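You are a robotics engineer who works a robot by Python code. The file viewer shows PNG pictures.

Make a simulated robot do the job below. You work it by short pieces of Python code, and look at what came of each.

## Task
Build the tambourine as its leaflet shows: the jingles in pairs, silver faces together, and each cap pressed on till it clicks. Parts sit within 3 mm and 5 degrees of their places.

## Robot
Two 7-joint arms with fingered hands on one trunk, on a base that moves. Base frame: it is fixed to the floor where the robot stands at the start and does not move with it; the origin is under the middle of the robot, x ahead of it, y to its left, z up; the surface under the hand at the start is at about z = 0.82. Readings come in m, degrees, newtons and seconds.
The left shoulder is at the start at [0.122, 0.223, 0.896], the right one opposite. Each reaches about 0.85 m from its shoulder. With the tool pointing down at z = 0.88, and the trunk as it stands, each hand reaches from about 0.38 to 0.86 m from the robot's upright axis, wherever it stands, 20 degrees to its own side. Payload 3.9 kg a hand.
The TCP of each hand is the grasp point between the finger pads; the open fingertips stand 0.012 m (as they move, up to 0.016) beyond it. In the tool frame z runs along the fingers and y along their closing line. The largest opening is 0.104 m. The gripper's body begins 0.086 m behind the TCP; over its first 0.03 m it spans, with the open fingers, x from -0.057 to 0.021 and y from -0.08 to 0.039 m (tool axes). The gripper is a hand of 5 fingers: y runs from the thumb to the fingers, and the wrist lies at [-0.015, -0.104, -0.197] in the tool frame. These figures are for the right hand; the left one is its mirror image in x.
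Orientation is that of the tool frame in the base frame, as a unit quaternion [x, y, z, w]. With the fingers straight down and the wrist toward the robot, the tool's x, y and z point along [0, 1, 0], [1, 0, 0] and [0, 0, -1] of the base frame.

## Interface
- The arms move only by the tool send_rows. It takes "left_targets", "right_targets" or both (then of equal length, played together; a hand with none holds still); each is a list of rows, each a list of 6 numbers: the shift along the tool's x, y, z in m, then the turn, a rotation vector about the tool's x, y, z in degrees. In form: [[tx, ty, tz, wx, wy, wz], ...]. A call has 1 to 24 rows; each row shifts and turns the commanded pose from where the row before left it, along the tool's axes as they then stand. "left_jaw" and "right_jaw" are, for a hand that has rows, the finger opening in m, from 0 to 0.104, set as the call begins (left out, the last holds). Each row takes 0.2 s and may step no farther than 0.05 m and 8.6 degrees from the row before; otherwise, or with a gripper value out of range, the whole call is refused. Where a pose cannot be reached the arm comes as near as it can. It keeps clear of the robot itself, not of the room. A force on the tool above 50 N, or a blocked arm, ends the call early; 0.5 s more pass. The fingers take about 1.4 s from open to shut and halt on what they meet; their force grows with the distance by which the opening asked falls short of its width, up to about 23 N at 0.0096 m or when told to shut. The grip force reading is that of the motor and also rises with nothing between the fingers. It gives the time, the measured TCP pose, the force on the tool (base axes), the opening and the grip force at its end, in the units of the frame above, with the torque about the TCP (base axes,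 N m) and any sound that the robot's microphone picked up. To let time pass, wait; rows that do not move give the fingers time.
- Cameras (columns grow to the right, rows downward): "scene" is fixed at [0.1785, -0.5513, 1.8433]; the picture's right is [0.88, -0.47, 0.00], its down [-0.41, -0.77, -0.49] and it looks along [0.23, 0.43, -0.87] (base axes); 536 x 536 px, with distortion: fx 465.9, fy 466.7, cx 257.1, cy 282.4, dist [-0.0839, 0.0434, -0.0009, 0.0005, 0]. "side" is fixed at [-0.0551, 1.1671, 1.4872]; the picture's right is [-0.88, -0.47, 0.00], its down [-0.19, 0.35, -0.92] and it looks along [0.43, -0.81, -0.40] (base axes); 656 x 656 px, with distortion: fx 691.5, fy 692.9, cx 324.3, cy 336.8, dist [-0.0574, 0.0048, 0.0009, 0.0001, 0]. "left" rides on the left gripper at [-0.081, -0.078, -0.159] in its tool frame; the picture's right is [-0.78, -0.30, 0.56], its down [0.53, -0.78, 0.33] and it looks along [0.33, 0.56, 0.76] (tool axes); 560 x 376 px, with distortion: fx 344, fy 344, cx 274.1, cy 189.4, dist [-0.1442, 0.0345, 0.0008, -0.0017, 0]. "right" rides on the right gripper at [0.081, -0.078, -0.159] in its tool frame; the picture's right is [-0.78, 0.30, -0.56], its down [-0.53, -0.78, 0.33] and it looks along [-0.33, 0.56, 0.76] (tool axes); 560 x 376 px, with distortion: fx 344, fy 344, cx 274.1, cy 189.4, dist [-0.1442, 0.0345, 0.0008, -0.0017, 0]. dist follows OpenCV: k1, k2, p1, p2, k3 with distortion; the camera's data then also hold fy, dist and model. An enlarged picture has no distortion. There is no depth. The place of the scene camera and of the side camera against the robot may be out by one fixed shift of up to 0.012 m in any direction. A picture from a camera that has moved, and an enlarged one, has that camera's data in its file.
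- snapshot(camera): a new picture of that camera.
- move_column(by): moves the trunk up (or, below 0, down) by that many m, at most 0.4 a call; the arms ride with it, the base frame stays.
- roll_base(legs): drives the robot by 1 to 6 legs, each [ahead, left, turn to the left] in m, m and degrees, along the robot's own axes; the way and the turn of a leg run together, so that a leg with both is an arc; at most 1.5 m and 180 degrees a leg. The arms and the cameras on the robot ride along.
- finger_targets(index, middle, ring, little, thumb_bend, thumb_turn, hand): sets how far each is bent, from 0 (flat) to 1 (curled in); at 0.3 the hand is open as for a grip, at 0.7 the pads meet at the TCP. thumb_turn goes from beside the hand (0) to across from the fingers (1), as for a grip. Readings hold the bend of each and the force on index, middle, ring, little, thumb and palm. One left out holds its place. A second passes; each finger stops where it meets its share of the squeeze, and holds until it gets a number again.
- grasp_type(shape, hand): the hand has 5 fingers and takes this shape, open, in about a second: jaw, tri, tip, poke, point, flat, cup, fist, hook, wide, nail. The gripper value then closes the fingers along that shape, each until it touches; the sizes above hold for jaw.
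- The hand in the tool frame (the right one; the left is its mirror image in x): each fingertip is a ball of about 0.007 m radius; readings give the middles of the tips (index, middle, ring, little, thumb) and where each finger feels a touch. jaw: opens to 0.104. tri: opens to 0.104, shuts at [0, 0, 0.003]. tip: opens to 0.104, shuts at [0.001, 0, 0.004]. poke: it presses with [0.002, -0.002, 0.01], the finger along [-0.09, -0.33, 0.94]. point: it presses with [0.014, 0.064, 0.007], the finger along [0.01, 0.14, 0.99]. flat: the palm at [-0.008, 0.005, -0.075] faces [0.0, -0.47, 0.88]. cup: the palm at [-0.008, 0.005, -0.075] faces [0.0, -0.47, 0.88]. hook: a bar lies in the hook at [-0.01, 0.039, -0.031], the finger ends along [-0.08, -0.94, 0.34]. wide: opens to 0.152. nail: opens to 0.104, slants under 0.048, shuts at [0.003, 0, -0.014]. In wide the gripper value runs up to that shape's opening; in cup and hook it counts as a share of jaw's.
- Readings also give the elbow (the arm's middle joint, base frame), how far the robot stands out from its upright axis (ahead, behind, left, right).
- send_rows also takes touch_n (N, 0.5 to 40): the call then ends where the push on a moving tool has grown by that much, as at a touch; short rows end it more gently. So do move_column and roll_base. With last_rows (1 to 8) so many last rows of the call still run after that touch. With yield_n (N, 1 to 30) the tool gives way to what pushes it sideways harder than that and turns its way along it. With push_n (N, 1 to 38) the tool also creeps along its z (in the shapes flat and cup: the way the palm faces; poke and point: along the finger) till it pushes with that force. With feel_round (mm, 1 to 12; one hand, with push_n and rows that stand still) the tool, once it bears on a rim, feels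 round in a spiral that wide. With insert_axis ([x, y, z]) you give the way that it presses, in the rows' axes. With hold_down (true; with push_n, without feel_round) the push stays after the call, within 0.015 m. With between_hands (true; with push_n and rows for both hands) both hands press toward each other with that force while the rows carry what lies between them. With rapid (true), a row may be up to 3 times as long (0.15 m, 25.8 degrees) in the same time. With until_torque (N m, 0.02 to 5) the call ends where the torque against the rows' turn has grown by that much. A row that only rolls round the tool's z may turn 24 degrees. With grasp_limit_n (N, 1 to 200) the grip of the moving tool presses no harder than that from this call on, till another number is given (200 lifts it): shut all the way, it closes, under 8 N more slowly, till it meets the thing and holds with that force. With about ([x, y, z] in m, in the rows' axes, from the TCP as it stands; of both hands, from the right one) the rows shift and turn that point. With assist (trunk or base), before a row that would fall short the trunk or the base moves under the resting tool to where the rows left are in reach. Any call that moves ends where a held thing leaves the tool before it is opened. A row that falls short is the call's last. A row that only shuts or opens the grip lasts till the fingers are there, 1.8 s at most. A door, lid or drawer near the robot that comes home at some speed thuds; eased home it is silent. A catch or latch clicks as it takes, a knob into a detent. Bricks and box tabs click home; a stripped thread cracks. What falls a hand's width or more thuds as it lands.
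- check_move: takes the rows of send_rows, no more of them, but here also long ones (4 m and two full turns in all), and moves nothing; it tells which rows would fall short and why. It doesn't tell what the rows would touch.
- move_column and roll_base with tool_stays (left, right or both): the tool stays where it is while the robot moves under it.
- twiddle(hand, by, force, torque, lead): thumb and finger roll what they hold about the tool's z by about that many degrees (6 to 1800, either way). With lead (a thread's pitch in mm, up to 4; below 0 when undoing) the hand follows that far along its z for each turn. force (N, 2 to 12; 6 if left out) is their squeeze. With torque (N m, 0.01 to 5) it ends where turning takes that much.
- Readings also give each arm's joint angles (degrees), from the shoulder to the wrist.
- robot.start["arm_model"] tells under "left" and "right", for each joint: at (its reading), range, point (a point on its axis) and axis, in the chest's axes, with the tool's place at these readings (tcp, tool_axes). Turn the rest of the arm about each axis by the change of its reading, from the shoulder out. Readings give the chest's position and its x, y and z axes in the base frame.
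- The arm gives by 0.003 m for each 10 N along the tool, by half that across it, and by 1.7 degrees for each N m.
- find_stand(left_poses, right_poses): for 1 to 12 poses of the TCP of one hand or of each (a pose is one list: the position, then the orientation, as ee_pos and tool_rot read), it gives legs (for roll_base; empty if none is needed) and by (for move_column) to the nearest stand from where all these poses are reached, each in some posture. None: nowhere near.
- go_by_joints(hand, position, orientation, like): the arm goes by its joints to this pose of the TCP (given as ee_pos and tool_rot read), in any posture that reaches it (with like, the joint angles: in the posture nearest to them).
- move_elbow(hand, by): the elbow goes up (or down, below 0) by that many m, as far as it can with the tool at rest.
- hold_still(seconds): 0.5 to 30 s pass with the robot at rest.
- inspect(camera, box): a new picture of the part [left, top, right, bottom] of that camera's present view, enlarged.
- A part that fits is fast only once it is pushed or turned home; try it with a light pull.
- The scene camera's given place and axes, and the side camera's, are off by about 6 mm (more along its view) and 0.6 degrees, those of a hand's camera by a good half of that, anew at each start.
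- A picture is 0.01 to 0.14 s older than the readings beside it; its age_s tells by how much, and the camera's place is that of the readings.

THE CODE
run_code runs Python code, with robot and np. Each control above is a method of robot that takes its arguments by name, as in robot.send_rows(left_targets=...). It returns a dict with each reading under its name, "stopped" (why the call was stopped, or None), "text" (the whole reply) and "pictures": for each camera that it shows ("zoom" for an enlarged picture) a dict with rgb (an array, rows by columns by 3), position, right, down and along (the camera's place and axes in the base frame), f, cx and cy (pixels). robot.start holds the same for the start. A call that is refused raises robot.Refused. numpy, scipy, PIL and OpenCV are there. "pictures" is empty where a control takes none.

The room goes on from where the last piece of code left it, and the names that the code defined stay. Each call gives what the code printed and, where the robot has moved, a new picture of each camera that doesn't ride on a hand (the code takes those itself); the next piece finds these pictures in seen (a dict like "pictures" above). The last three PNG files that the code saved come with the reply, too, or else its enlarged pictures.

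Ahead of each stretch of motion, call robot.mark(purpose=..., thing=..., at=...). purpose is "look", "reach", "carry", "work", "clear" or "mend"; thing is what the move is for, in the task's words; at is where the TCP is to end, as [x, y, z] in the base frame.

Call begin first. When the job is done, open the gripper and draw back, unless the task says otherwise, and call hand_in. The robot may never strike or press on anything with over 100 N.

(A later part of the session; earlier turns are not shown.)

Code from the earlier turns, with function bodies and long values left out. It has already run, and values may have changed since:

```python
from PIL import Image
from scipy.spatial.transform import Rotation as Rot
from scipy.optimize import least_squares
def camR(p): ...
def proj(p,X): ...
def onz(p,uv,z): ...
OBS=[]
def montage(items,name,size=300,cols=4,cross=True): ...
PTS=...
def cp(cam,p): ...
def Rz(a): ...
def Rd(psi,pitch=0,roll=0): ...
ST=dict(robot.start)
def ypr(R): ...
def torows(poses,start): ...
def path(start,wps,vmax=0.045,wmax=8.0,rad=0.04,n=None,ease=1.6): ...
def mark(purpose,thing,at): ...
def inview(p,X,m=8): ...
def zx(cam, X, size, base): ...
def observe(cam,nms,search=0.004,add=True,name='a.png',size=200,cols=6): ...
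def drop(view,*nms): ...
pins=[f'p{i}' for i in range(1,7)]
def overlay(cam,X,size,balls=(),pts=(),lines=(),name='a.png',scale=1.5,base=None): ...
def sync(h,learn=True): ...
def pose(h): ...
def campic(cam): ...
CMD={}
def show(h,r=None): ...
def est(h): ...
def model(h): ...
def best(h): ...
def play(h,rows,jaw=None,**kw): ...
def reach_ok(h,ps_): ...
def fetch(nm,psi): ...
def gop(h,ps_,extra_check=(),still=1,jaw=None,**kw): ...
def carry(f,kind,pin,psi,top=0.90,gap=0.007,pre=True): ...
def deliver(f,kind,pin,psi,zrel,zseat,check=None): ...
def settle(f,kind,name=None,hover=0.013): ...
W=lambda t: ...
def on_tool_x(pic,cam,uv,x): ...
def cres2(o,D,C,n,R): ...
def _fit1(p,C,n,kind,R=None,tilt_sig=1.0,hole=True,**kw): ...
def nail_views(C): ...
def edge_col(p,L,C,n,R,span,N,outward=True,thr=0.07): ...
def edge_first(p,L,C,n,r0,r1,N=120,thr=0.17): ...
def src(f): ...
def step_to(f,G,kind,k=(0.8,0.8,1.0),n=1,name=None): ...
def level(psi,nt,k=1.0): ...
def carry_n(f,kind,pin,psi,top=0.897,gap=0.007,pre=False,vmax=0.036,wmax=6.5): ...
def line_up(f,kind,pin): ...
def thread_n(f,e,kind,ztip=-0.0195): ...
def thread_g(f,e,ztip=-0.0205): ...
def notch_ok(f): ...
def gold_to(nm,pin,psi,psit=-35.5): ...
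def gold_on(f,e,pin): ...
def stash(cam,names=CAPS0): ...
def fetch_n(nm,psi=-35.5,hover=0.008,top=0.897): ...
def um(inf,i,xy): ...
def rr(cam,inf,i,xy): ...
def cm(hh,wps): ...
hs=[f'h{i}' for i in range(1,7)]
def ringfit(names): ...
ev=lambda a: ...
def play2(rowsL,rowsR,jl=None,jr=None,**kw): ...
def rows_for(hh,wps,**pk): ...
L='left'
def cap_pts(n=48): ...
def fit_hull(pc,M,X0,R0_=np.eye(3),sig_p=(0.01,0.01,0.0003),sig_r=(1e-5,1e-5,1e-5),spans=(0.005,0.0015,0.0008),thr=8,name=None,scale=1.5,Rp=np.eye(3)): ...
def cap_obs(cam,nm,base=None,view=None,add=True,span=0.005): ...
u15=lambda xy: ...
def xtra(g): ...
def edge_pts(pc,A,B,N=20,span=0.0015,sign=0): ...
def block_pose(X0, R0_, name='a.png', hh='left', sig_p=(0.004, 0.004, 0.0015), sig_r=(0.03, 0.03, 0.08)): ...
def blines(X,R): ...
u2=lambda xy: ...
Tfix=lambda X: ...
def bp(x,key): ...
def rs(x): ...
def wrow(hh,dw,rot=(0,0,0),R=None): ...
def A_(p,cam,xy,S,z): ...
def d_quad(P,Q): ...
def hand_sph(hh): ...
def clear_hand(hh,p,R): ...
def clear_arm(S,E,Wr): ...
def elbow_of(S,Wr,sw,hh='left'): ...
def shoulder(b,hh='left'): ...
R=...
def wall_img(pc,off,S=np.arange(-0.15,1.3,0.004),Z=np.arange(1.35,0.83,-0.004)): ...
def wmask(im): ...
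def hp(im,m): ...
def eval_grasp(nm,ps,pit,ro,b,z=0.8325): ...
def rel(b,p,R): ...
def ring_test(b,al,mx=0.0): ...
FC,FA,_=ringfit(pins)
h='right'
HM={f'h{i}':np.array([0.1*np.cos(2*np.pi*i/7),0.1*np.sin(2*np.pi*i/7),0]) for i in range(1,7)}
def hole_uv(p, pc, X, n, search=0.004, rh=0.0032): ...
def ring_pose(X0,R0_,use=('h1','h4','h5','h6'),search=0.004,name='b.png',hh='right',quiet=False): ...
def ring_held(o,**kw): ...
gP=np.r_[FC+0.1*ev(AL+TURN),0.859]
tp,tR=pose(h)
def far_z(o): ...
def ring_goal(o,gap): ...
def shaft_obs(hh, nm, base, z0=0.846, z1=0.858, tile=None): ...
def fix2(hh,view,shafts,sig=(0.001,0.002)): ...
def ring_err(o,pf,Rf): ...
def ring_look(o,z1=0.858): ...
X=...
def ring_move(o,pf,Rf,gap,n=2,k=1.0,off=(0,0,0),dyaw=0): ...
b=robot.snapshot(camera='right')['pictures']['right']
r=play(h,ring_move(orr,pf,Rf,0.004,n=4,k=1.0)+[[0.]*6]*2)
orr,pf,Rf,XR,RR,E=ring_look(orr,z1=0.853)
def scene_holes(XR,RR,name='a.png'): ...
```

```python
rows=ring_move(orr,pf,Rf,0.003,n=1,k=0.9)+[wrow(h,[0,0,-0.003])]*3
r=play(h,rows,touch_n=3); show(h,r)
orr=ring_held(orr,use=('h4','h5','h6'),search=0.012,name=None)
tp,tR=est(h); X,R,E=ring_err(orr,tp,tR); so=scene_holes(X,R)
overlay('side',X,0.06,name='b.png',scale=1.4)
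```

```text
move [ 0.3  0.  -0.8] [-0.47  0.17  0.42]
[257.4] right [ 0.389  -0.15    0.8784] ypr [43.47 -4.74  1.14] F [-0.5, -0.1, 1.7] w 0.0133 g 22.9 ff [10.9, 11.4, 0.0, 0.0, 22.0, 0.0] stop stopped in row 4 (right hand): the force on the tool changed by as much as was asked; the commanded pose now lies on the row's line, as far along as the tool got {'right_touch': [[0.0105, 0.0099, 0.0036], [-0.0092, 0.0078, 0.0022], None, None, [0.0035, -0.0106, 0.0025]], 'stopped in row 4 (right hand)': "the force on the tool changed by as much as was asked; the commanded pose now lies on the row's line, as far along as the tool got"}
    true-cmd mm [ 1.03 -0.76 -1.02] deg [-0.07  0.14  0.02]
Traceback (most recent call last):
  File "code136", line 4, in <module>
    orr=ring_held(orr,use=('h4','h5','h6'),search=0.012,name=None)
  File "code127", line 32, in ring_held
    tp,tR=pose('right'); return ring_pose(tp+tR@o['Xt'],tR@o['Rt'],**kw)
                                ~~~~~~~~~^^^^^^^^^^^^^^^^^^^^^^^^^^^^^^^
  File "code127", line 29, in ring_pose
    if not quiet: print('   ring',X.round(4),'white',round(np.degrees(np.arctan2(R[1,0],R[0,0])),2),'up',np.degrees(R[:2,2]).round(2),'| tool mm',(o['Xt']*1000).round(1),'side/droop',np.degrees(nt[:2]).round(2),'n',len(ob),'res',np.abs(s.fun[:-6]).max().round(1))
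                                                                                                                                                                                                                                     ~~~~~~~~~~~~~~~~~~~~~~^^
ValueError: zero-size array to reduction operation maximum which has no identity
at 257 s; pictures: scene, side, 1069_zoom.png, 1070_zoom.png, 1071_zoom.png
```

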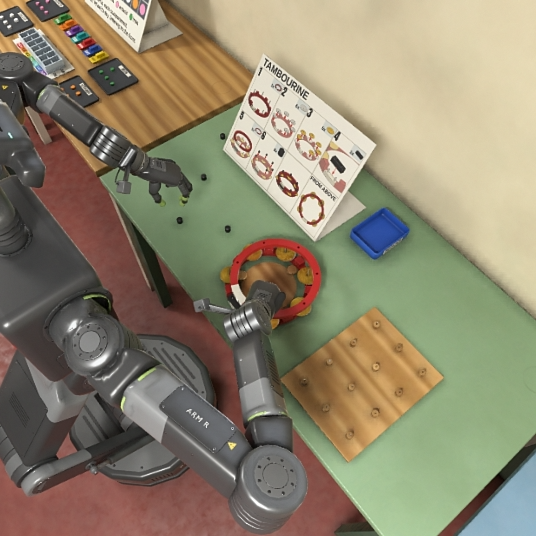

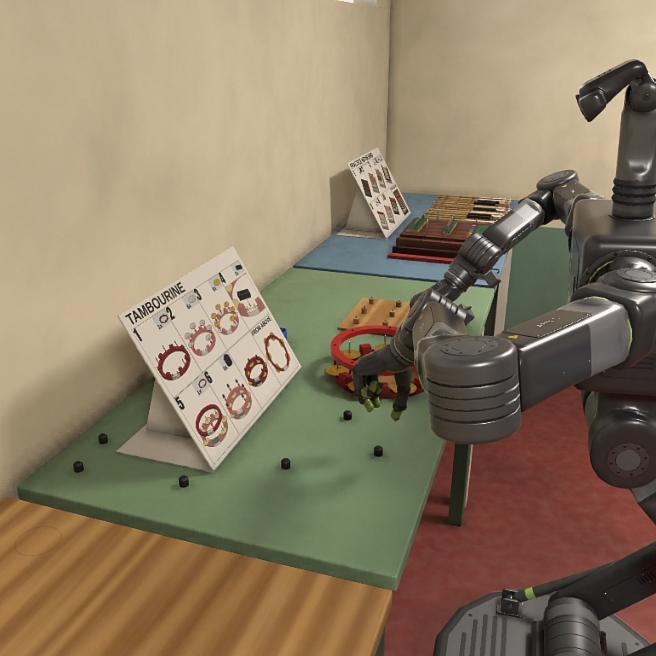

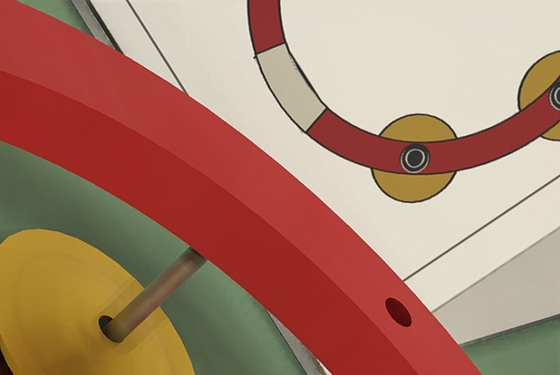

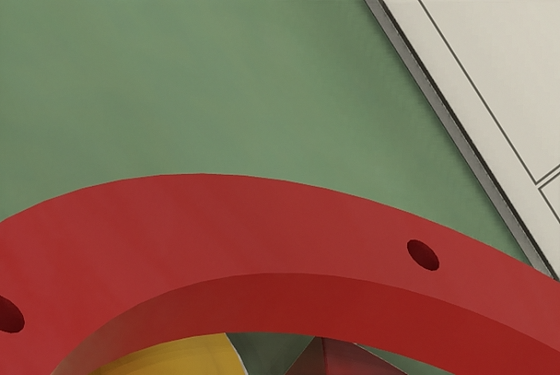

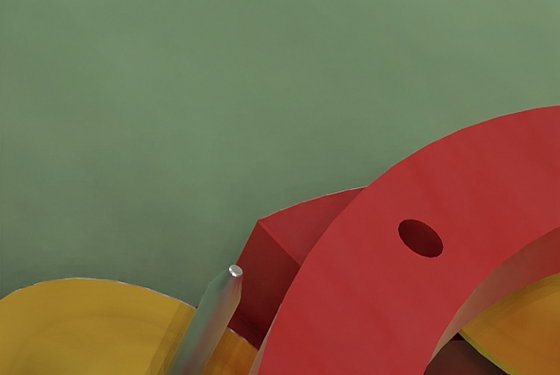

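```python
print(ST['right_fingertips'],ST['right_ft_torque'])
def ring_find(o,angs=(0,-4,4,-8,8)):
    tp,tR=pose('right')
    for a in angs:
        Q=Rot.from_rotvec([0,0,np.radians(-a)]).as_matrix()
        try: o2=ring_pose(tp+tR@Q@o['Xt'],tR@Q@o['Rt'],use=('h4','h5','h6'),search=0.009,name=None,quiet=True)
        except ValueError: continue
        if o2['n']==3: return ring_held(o2,use=('h4','h5','h6'),search=0.003,name=None)
orr=ring_find(orr,(-6,-4,-8))
v,_=observe(h,['d1','d2','p6'],search=0.003,name='b.png'); tl=[]; base=campic(h); sh=[shaft_obs(h,n,base,z0=0.843,z1=0.853,tile=tl) for n in('p4',)]
pf,Rf=fix2(h,v,sh); XR,RR,E=ring_err(orr,pf,Rf); so=scene_holes(XR,RR,name=None)
print('pins from ring centre line mm',[round((np.linalg.norm(PTS[p][:2]-XR[:2])-0.1)*1000,1) for p in pins])
b=robot.snapshot(camera='right')['pictures']['right']; Image.fromarray(b['rgb']).resize((1120,752),Image.LANCZOS).save('a.png')
overlay('scene',XR,0.11,name='c.png',scale=1.7)
```

```text
[[0.0094, 0.014, 0.0037], [-0.0094, 0.0124, 0.0035], [-0.0261, -0.0056, -0.066], [-0.0373, -0.0049, -0.071], [0.0038, -0.0142, 0.0022]] [-0.06, 0.03, -0.03]
   ring [ 0.4677 -0.089   0.8788] white -179.87 up [-1.55  1.48] | tool mm [-10.   98.8   7.6] side/droop [3.27 4.62] n 3 res 0.0
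right30 d1:[-1.4   1.23] d2:[-1.84  0.78] p6:[-0.69  0.02]
   fix mm [ 1.9 -2.   0.4] deg [-0.04 -0.02  0.34] res [0.2 1.1 4.1 0.9 2.7 0.1 0.1]
   holes-pins [-1.6 -2.5  1.2] [ -3.6 -16.1   4.2] [  5.8 -26.1   4.9] [ 19.6 -24.9   2.7] [ 27.2 -13.4  -0.8] [23.1 -0.4 -2.8] yaw err -9.07 up [-1.71  1.44]
   scene h1[-3.6 -0.9  1.2] h2[ -5.4 -15.8   4.2] h3[  4.4 -26.4   4.9] h4[ 19.  -25.4   2.7] h5[ 27.  -13.5  -0.8] h6[22.8  0.1 -2.8]
pins from ring centre line mm [np.float64(-2.9), np.float64(-14.2), np.float64(-13.4), np.float64(-1.5), np.float64(10.9), np.float64(15.7)]
at 257 s; pictures: b.png, a.png, c.png
```

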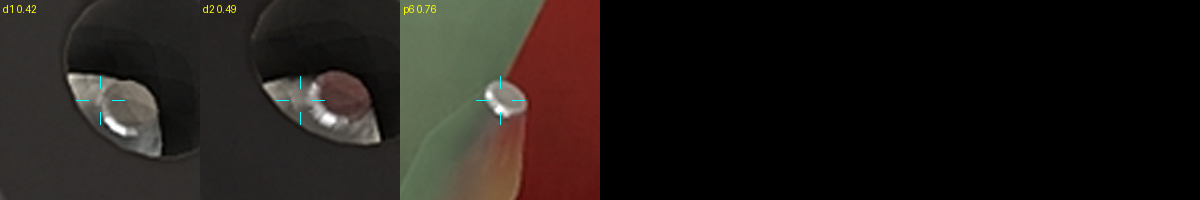

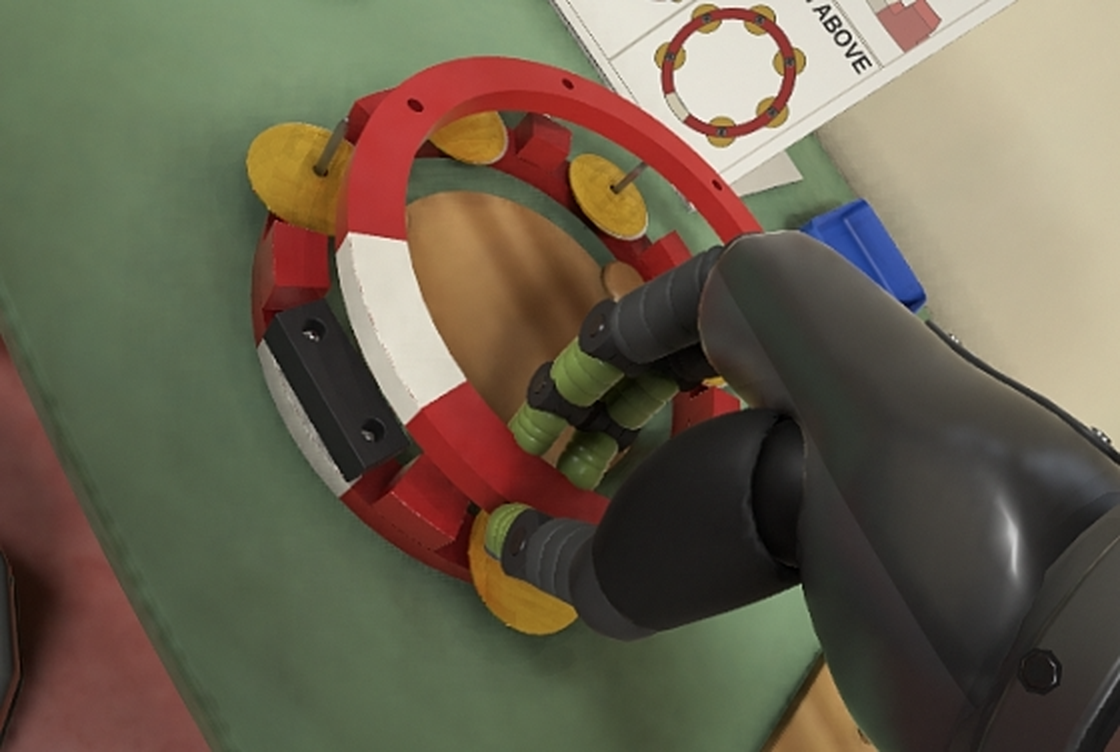

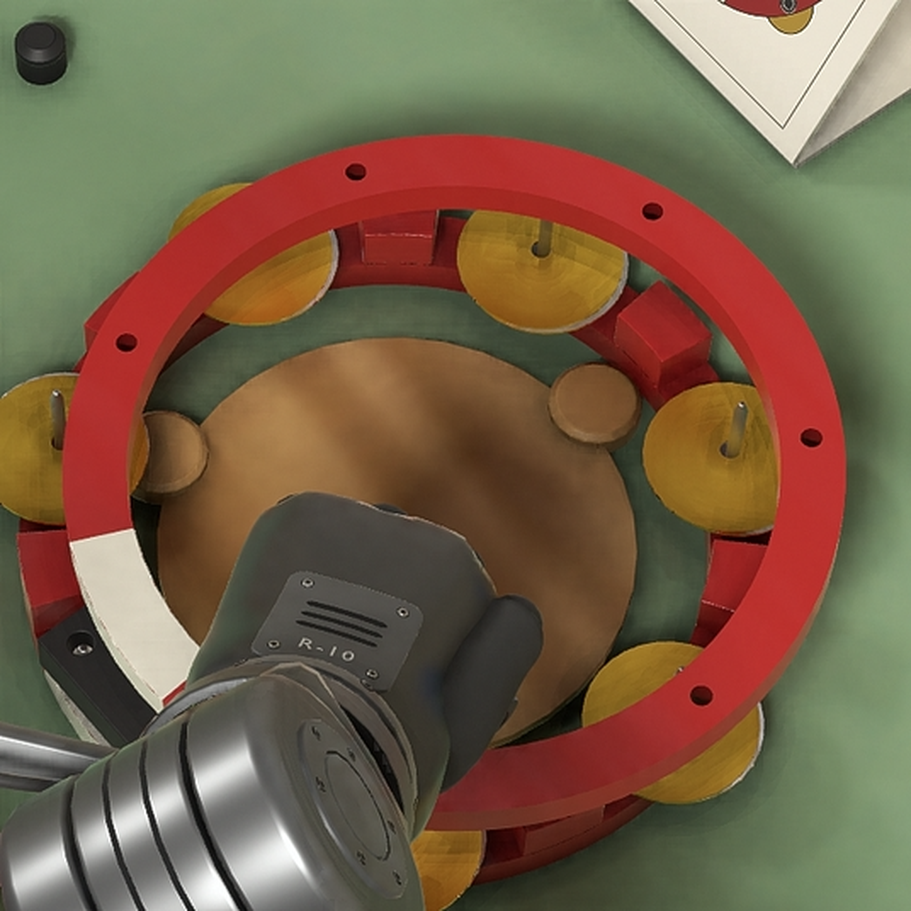

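```python
drop('right30'); 
aL=105.; loc=aL-np.degrees(np.arctan2(RR[1,0],RR[0,0])); gL=XR+RR@np.r_[0.1*ev(loc),-0.0022]; RL=Rd(aL-180); print(gL)
p=model(L)
ps_=path((p,CMD[L][1]),[(gL+[0,0,0.045],RL),(gL+[0,0,0.02],RL)],vmax=0.035,wmax=7.5,rad=0.025,ease=2)
Tq=Rz(FA)@RR.T; fin=np.r_[FC,0.859]+Tq@(gL-XR)
print(reach_ok(L,ps_+[(gL,RL),(fin,Tq@RL)]),fin,ypr(Tq@RL))
mark('mend','upper ring',gL)
r=gop(L,ps_,extra_check=[(gL,RL)],jaw=0.042); print(ST['left_joint angles'])
sync(h); orr=ring_find(orr)
b=robot.snapshot(camera='left')['pictures']['left']; Image.fromarray(b['rgb']).resize((1120,752),Image.LANCZOS).save('a.png')
b=robot.snapshot(camera='right')['pictures']['right']; Image.fromarray(b['rgb']).resize((1120,752),Image.LANCZOS).save('b.png')
```

```text
[0.4425 0.0067 0.8751]
True [0.4162 0.0125 0.8568] [-65.9    1.83  -1.28]
[260.9] left [0.4437 0.0077 0.8949] ypr [-75.     0.08   0.12] F [0.0, 0.6, -0.4] w 0.0397 g 0.0 ff [0.0, 0.1, 0.1, 0.1, 0.1, 0.1] stop None {'right_touch': [[0.0097, 0.0102, 0.0045], [-0.0094, 0.0085, 0.0029], None, None, [-0.0001, -0.0099, 0.0032]]}
    true-cmd mm [ 1.27  0.96 -0.2 ] deg [ 0.11 -0.09  0.  ]
    rows 12 err mm [ 1.6  0.3 -1.2]
[89.6, 16.5, -97.1, 90.3, 97.8, -46.2, -18.8]
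   ring [ 0.4678 -0.0887  0.8804] white -178.45 up [-2.94  1.75] | tool mm [-8.8 99.   5.8] side/droop [4.12 3.43] n 3 res 0.0
at 261 s; pictures: scene, side, a.png, b.png
```

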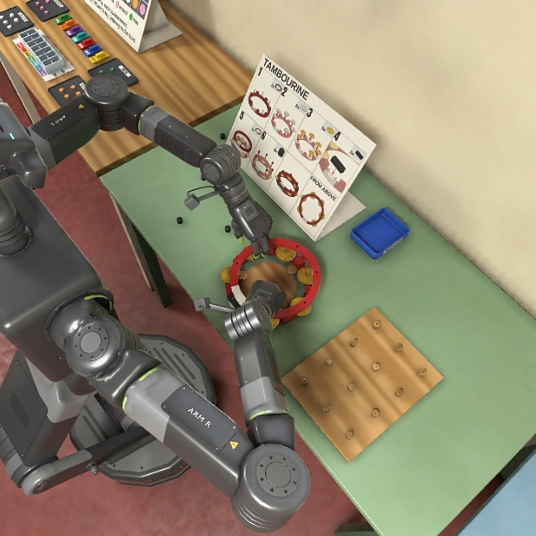

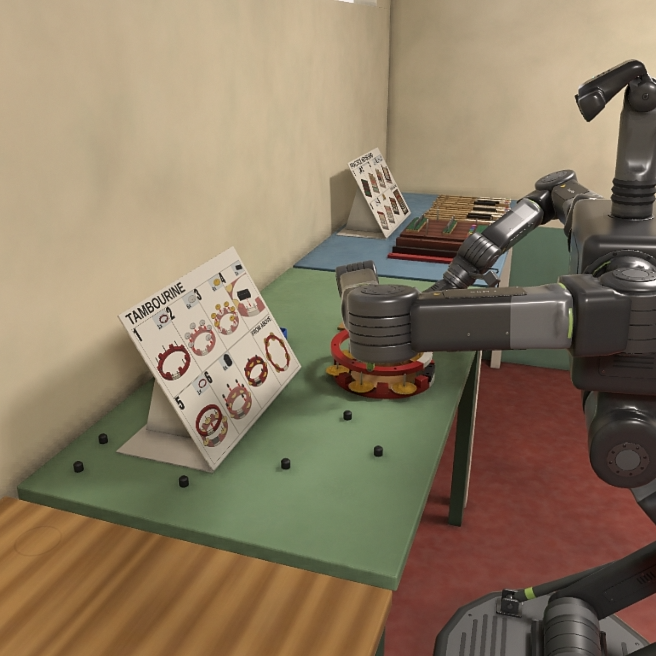

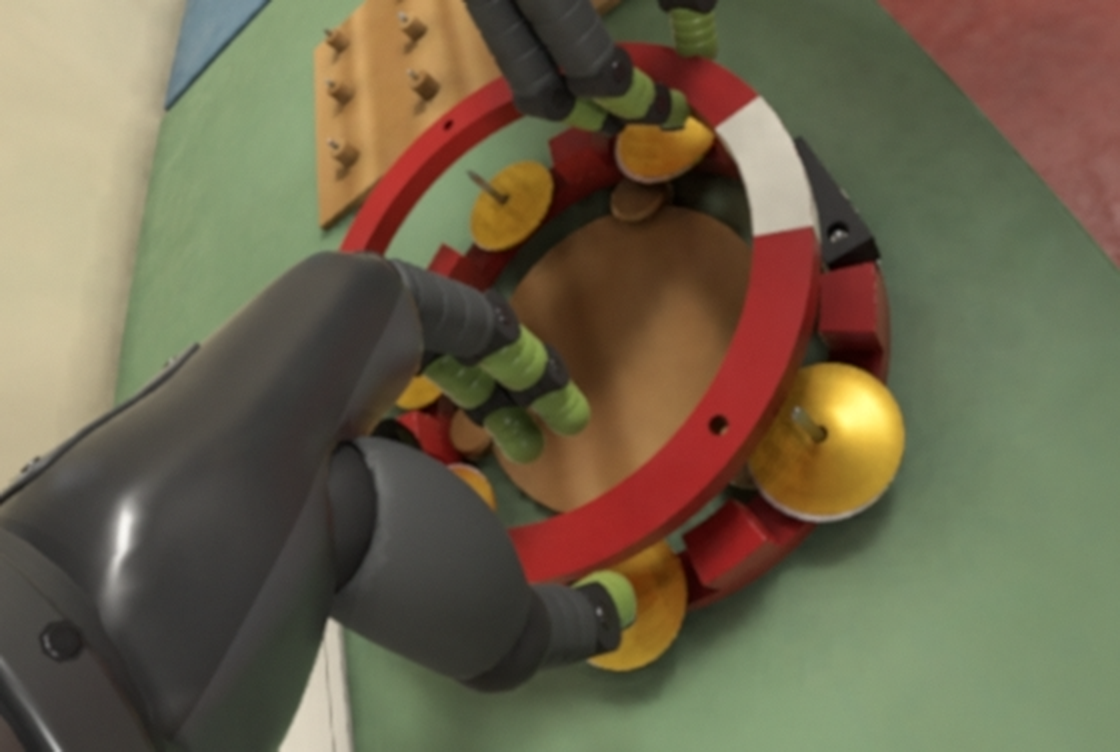

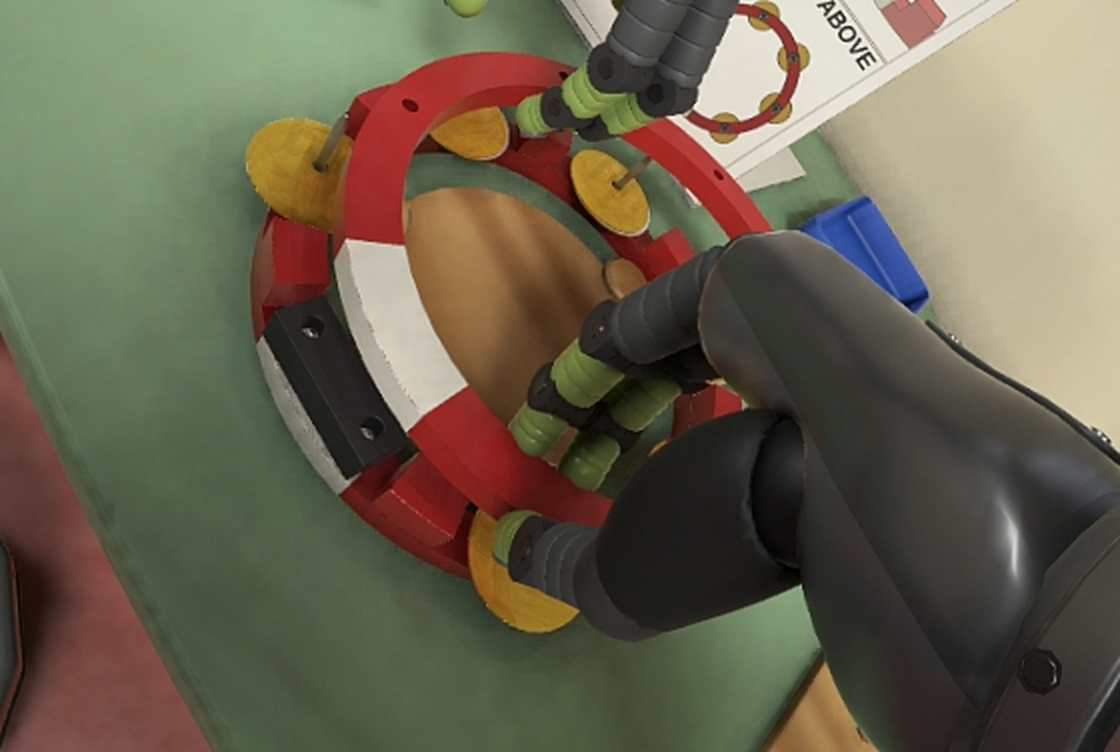

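```python
tp,tR=pose(h); XR=orr['X']; RR=orr['R']; loc=aL-np.degrees(np.arctan2(RR[1,0],RR[0,0])); gL=XR+RR@np.r_[0.1*ev(loc),-0.002]; print(gL)
r=play(L,torows(path((best(L),CMD[L][1]),[(gL,RL)],vmax=0.012,ease=1.2),(best(L),CMD[L][1]))); show(L,r)
r=play2([[0.]*6],[[0.]*6],jl=0.003,grasp_limit_n=10); show(L,r); show(h); print(ST['left_fingertips'],ST['right_fingertips'])
def ring_world(X0,R0_,search=0.006,cams=('scene','right','left','side'),name='a.png'):
    ob=[]; items=[]
    for cam in cams:
        base=campic(cam); b=cp(cam,base)
        for nm in hs:
            X=X0+R0_@HM[nm]
            if not inview(b,X): continue
            p=zx(cam,X,0.012,base); pc=cp(cam,p); u0=proj(pc,X)[0].astype(int); k=p['f']/((X-pc['position'])@camR(pc)[:,2])
            w=int(0.008*k); a=p['rgb'][max(u0[1]-w,0):u0[1]+w,max(u0[0]-w,0):u0[0]+w].astype(float)
            if not a.size or (a[...,0]>1.8*a[...,1]).mean()<0.35: continue
            uv,q=hole_uv(p,pc,X,R0_[:,2],search)
            if uv is None or q<0.3: continue
            items.append((f'{cam} {nm} {q:.2f}',p,uv,0.008*k)); ob.append((cam,nm,pc,uv,k))
    if name and items: montage(items,name,150,7)
    def rs(x):
        R=Rot.from_rotvec(x[3:6]).as_matrix()@R0_; r=[x[:3]/0.01,x[3:6]/0.1,x[6:12]/0.0009,x[12:]/0.0004]
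        for cam,nm,pc,uv,k in ob:
            sh={'right':x[6:9],'left':x[9:12],'side':x[12:15]}.get(cam,0); r.append((proj(pc,X0+x[:3]+R@HM[nm]-sh)[0]-uv)/k/0.00015)
        return np.concatenate(r)
    s=least_squares(rs,np.zeros(15),x_scale=0.001,loss='soft_l1'); x=s.x; X=X0+x[:3]; R=Rot.from_rotvec(x[3:6]).as_matrix()@R0_
    print('   obs',[c[:2]+n[1] for c,n,*_ in ob],'res',np.abs(s.fun[15:]).max().round(1),'shifts',(x[6:]*1000).round(1))
    ring_err(dict(Xt=X,Rt=R),np.zeros(3),np.eye(3)); return X,R
XR,RR=ring_world(XR,RR)
```

```text
[0.4422 0.0078 0.8742]
[261.8] left [0.4415 0.0084 0.8732] ypr [-75.09  -0.05   0.  ] F [0.1, -0.8, -1.3] w 0.0397 g 0.1 ff [0.0, 0.1, 0.1, 0.0, 0.0, 0.0] stop None {'right_touch': [[0.0111, 0.0101, 0.0041], [-0.0093, 0.0079, 0.0036], None, None, [0.0002, -0.0106, 0.0027]]}
    true-cmd mm [ 0.47  0.86 -1.8 ] deg [-0.05 -0.02 -0.09]
[263.5] left [0.4417 0.0082 0.8734] ypr [-75.08  -0.12   0.04] F [-0.8, -1.1, -0.4] w 0.0136 g 10.0 ff [5.9, 4.3, 0.0, 0.1, 9.0, 0.1] stop None {'left_touch': [[-0.0093, 0.0079, 0.0043], [0.0087, 0.0075, 0.0037], None, None, [-0.0014, -0.0114, 0.0011]], 'right_touch': [[0.0099, 0.0107, 0.004], [-0.0094, 0.0076, 0.002], None, None, [-0.0021, -0.0106, 0.0027]]}
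    true-cmd mm [ 0.62  0.64 -1.57] deg [-0.1  -0.07 -0.08]
[263.5] right [ 0.3893 -0.1503  0.8789] ypr [43.54 -4.28  0.91] F [0.6, -0.2, 1.0] w 0.0145 g 10.4 ff [5.9, 3.5, 0.0, 0.0, 9.1, 0.0] stop None 
    true-cmd mm [ 1.35 -1.01 -0.52] deg [-0.55  0.31  0.09]
[[-0.0087, 0.0135, 0.0045], [0.0091, 0.0121, 0.0038], [0.0255, -0.0072, -0.0607], [0.036, -0.008, -0.0659], [-0.001, -0.0162, 0.0032]] [[0.0075, 0.0142, 0.0039], [-0.0087, 0.0128, 0.0029], [-0.0261, -0.0056, -0.066], [-0.0373, -0.0049, -0.071], [-0.0015, -0.0158, 0.0036]]
   obs ['sc2', 'sc3', 'sc4', 'sc6', 'ri4', 'ri6', 'le2', 'le6', 'si4'] res 0.4 shifts [-0.1 -0.4 -0.2  3.7  1.2  0.2 -0.2 -0.1 -0. ]
   holes-pins [-0.1 -2.8 -0.4] [ -1.6 -13.6   3. ] [  6.  -21.4   3.9] [ 16.8 -20.3   1.6] [ 22.8 -11.1  -2.2] [19.4 -0.9 -4.5] yaw err -7.15 up [-2.    1.43]
at 264 s; pictures: scene, side, a.png
```

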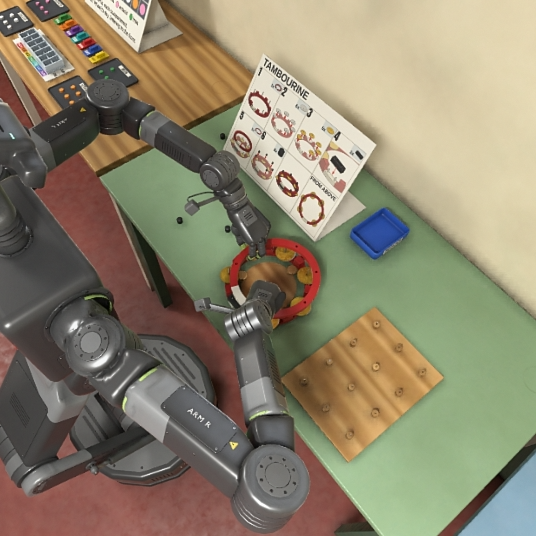

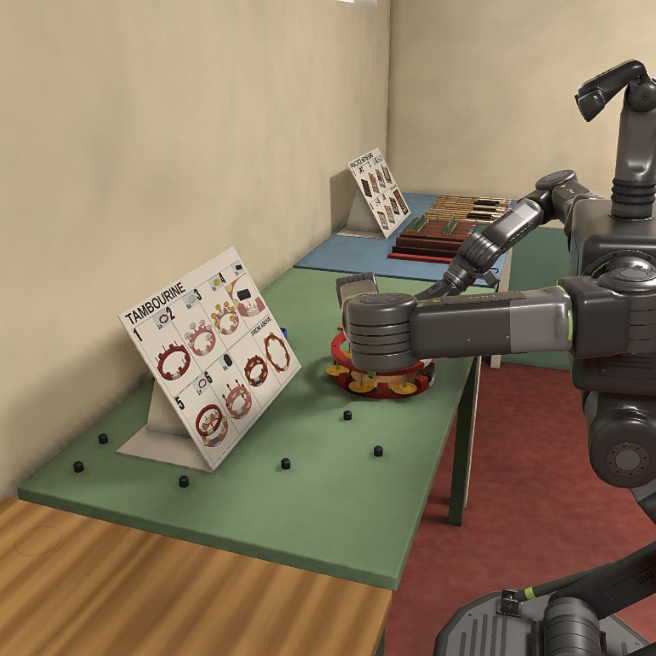

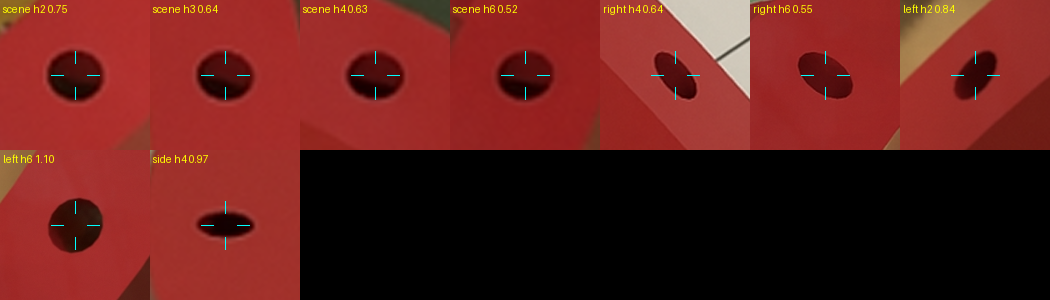

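```python
def both_rows(X,R,goals):
    out={}
    for hh in('left','right'):
        p0,R0_=CMD[hh]; pe=est(hh)[0]; ps_=[]
        for Xg,Rg in goals:
            T=Rg@R.T; ps_.append((p0+(Xg+T@(pe-X)-pe),T@R0_))
        out[hh]=torows(ps_,CMD[hh])
    return out['left'],out['right']
def zc(gap): return np.r_[FC,PTS['p1'][2]+0.012+gap]
yaw0=np.degrees(np.arctan2(RR[1,0],RR[0,0]))
goals=path((XR,RR),[(np.r_[XR[:2],zc(0.006)[2]],Rz(yaw0)),(zc(0.004),Rz(FA))],vmax=0.005,wmax=2.2,rad=0.003,ease=1.5)
rl,rr_=both_rows(XR,RR,goals); t=robot.check_move(left_targets=rl,right_targets=rr_)['text'].split('\n')[0]; print(len(rl),t)
if t.startswith('every'):
    mark('carry','upper ring',gP)
    r=play2(rl+[[0.]*6],rr_+[[0.]*6]); show(L,r); show(h)
    XR,RR=ring_world(zc(0.004),Rz(FA),search=0.008)
```

```text
6 every row is in reach
[265.8] left [0.4194 0.0153 0.8838] ypr [-67.99   2.05  -1.63] F [-1.6, 0.5, -1.7] w 0.0143 g 9.9 ff [5.0, 4.0, 0.1, 0.1, 9.6, 0.0] stop None {'left_touch': [[-0.009, 0.0086, 0.0046], [0.0094, 0.0081, 0.0038], None, None, [0.0002, -0.0119, 0.0031]], 'right_touch': [[0.0101, 0.0101, 0.0034], [-0.0082, 0.0081, 0.0027], None, None, [-0.001, -0.0105, 0.0031]]}
    true-cmd mm [0.22 2.17 1.15] deg [ 0.12  0.12 -0.17]
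[265.8] right [ 0.387  -0.1495  0.8839] ypr [50.89 -3.85  3.47] F [1.2, -0.4, -0.5] w 0.0157 g 9.9 ff [6.3, 2.8, 0.0, 0.0, 8.8, 0.0] stop None 
    true-cmd mm [ 0.68 -0.23 -1.04] deg [-0.46  0.33  0.38]
   obs ['sc2', 'sc3', 'sc4', 'sc6', 'ri4', 'ri6', 'le2', 'le6', 'si4', 'si5', 'si6'] res 1.2 shifts [ 0.5 -1.1 -0.8  3.1  0.3 -0.9 -0.4 -0.3  0.1]
   holes-pins [-0.9  0.7  1.8] [-1.   0.6 -1.8] [-1.   0.4 -2.8] [-0.9  0.5 -0.3] [-0.7  0.6  3.8] [-0.6  0.6  6.4] yaw err -0.05 up [ 2.39 -1.29]
at 266 s; pictures: scene, side, a.png
```

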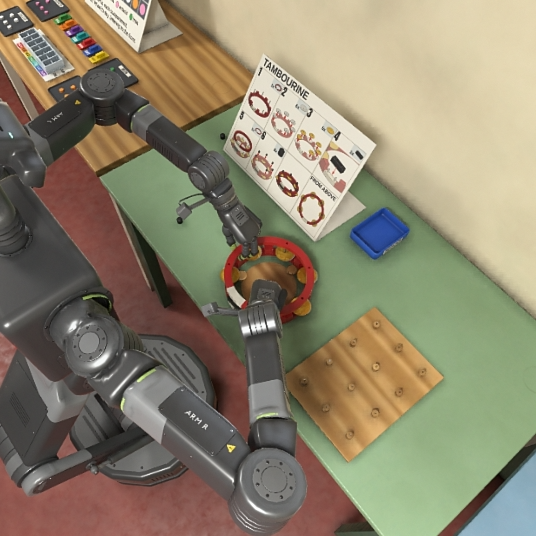

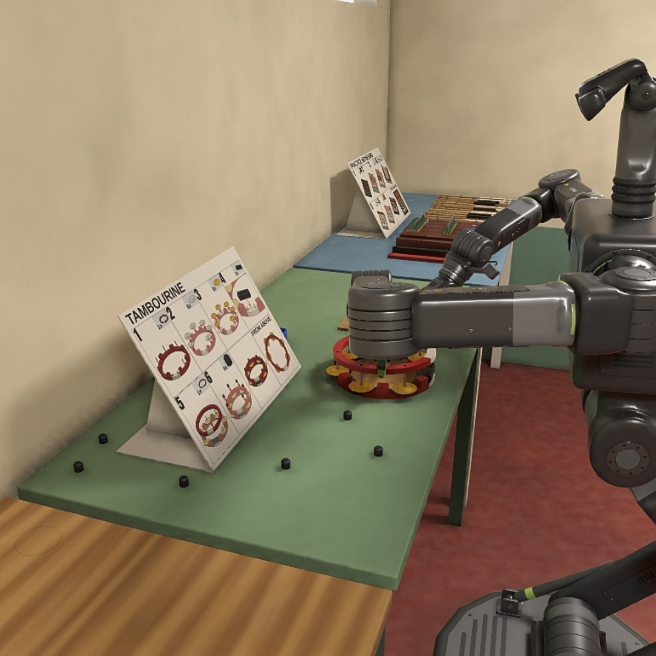

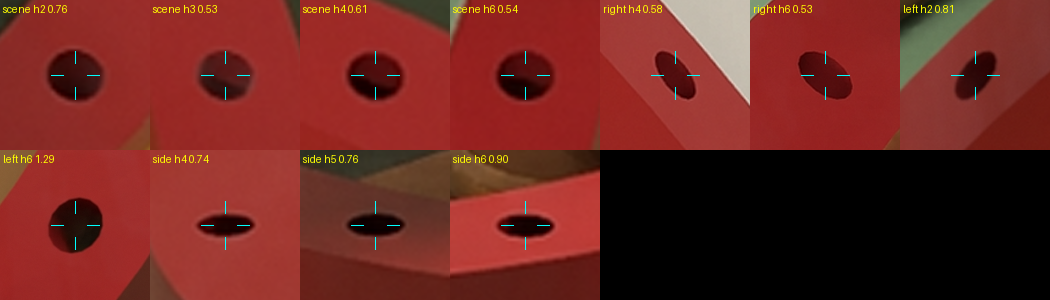

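```python
def down_rows(hh,tot,first=(0.0007,-0.0005),n=9):
    return [wrow(hh,[first[0],first[1],-tot/n])]+[wrow(hh,[0,0,-tot/n])]*(n-1)
zl,zr=est(L)[0][2],est(h)[0][2]
r=play2(down_rows(L,0.0255),down_rows(h,0.0235),touch_n=4); show(L,r); show(h)
dz=(est(L)[0][2]-zl+est(h)[0][2]-zr)/2; print('dz',dz*1000)
XR,RR=ring_world(zc(0.003+dz),Rz(FA),search=0.006)
overlay('side',zc(-0.03),0.06,name='b.png',scale=1.4)
overlay('scene',zc(-0.02),0.11,name='c.png',scale=1.7)
```

```text
[268.1] left [0.4214 0.0155 0.8584] ypr [-68.06   2.02  -1.56] F [-2.7, -0.1, -0.2] w 0.0144 g 10.0 ff [4.8, 3.8, 0.1, 0.0, 9.2, 0.1] stop None {'left_touch': [[-0.0093, 0.0078, 0.0041], [0.0092, 0.007, 0.0043], None, None, [-0.0001, -0.0103, 0.003]], 'right_touch': [[0.0104, 0.01, 0.0031], [-0.0091, 0.0088, 0.0027], None, None, [-0.0019, -0.011, 0.0034]]}
    true-cmd mm [1.51 2.84 1.3 ] deg [ 0.11  0.04 -0.24]
[268.1] right [ 0.387  -0.1503  0.8603] ypr [50.89 -3.97  3.56] F [1.1, -0.1, 0.5] w 0.0155 g 10.7 ff [6.0, 3.3, 0.0, 0.0, 8.1, 0.0] stop None 
    true-cmd mm [ 0.01 -0.52 -1.16] deg [-0.31  0.32  0.39]
dz -24.043686085903516
   obs ['sc2', 'sc3', 'sc4', 'ri4', 'le2', 'si6'] res 0.3 shifts [ 0.1 -1.1 -0.6  1.9  0.4  0.4 -0.  -0.   0. ]
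   holes-pins [ -0.6   0.3 -20.5] [ -0.7  -0.3 -20.7] [ -0.3  -0.8 -20.4] [  0.3  -0.6 -19.9] [  0.6  -0.1 -19.5] [  0.4   0.4 -19.6] yaw err -0.38 up [ 0.11 -0.34]
at 268 s; pictures: scene, side, a.png, b.png, c.png
```

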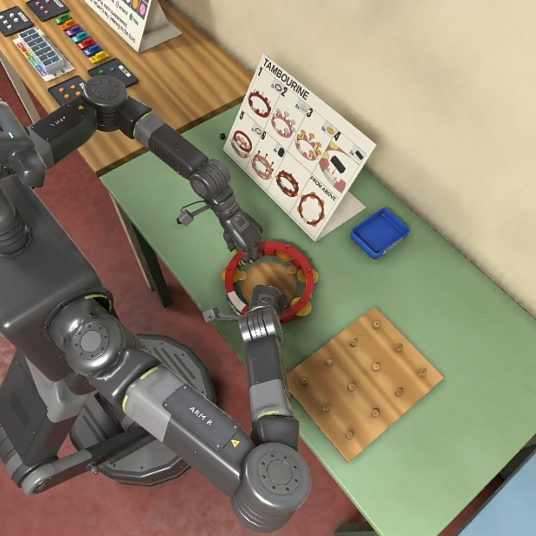

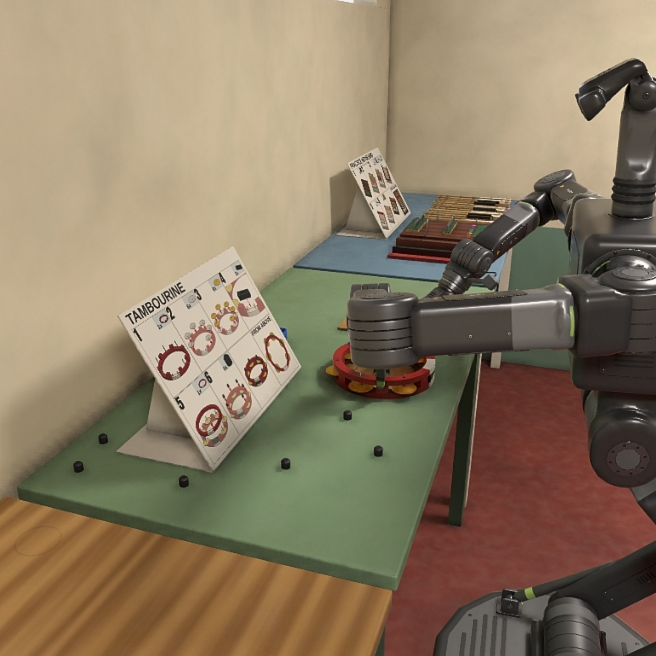

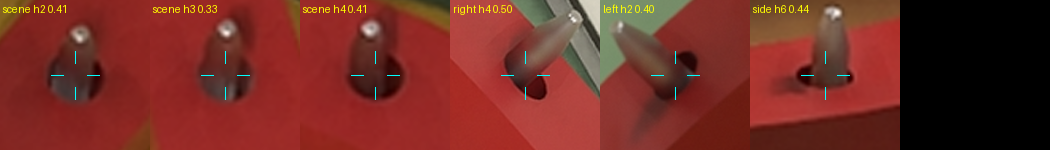

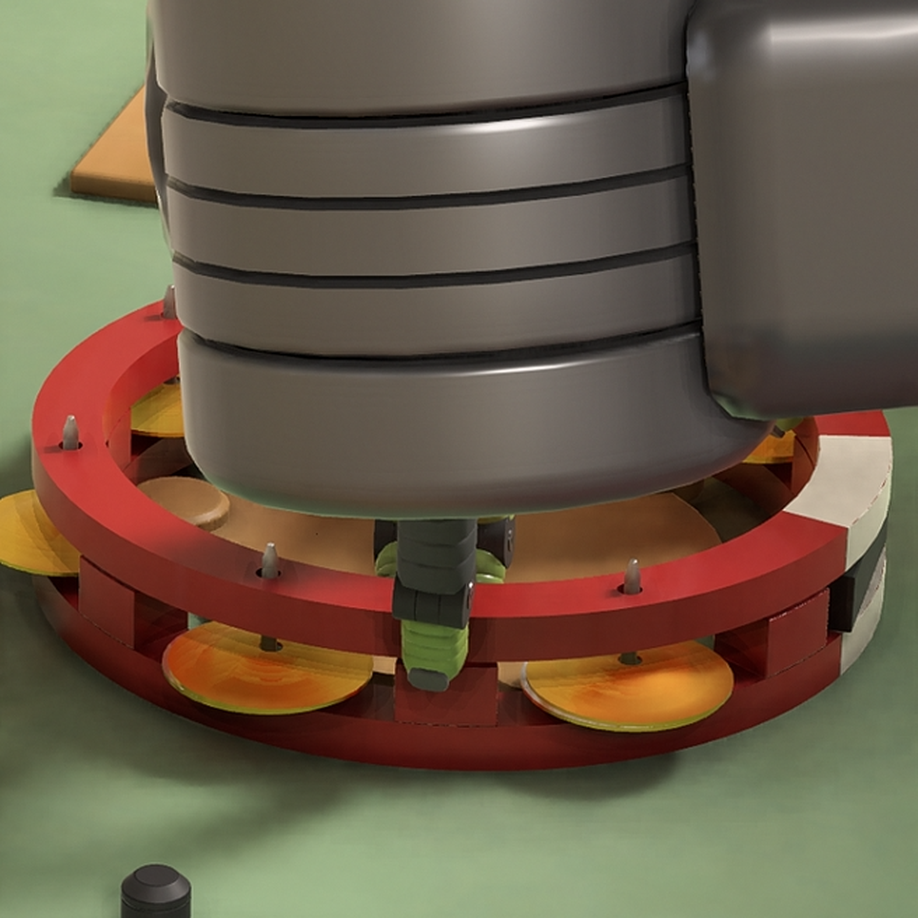

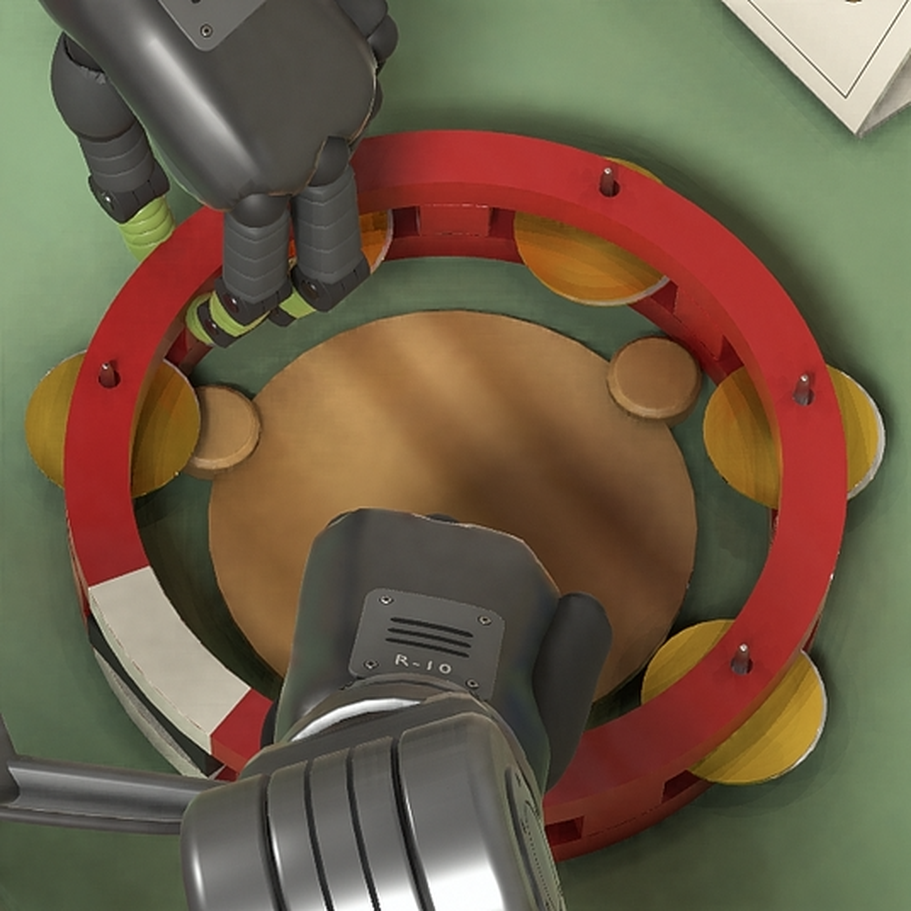

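```python
mark('clear','upper ring',model(h)+[0,0,0.06])
r=play2([[0.]*6],[[0.]*6],jl=0.032,jr=0.032); show(L,r); show(h)
vL,o=observe(L,pins,search=0.004,name='a.png')
vR,o=observe(h,pins,search=0.003,name='b.png')
b=robot.snapshot(camera='left')['pictures']['left']; Image.fromarray(b['rgb']).resize((1120,752),Image.LANCZOS).save('c.png')
print([ (o['view'],o['name']) for o in OBS if o['view'] in('right25','right27','right28','right29')])
```

```text
[269.8] left [0.4215 0.0156 0.8586] ypr [-68.04   2.01  -1.56] F [0.1, 1.1, -0.4] w 0.0313 g 0.1 ff [0.0, 0.0, 0.0, 0.0, 0.1, 0.0] stop None {}
    true-cmd mm [1.62 2.94 1.51] deg [ 0.1   0.04 -0.22]
[269.8] right [ 0.3865 -0.1503  0.8604] ypr [50.98 -4.    3.59] F [0.1, 0.4, -0.1] w 0.0306 g 0.1 ff [0.0, 0.0, 0.0, 0.0, 0.0, 0.1] stop None 
    true-cmd mm [-0.55 -0.55 -1.06] deg [-0.27  0.33  0.47]
left31 p2:[-2.67  0.28] p3:[-2.75 -0.07] p6:[-2.53  0.47]
right32 p4:[1.65 2.06] p6:[0.17 2.2 ]
[('right25', 'h1'), ('right25', 'h5'), ('right25', 'h6'), ('right27', 'd1'), ('right27', 'd2'), ('right28', 'd1'), ('right29', 'd1'), ('right29', 'd2')]
at 270 s; pictures: scene, side, a.png, b.png, c.png
```

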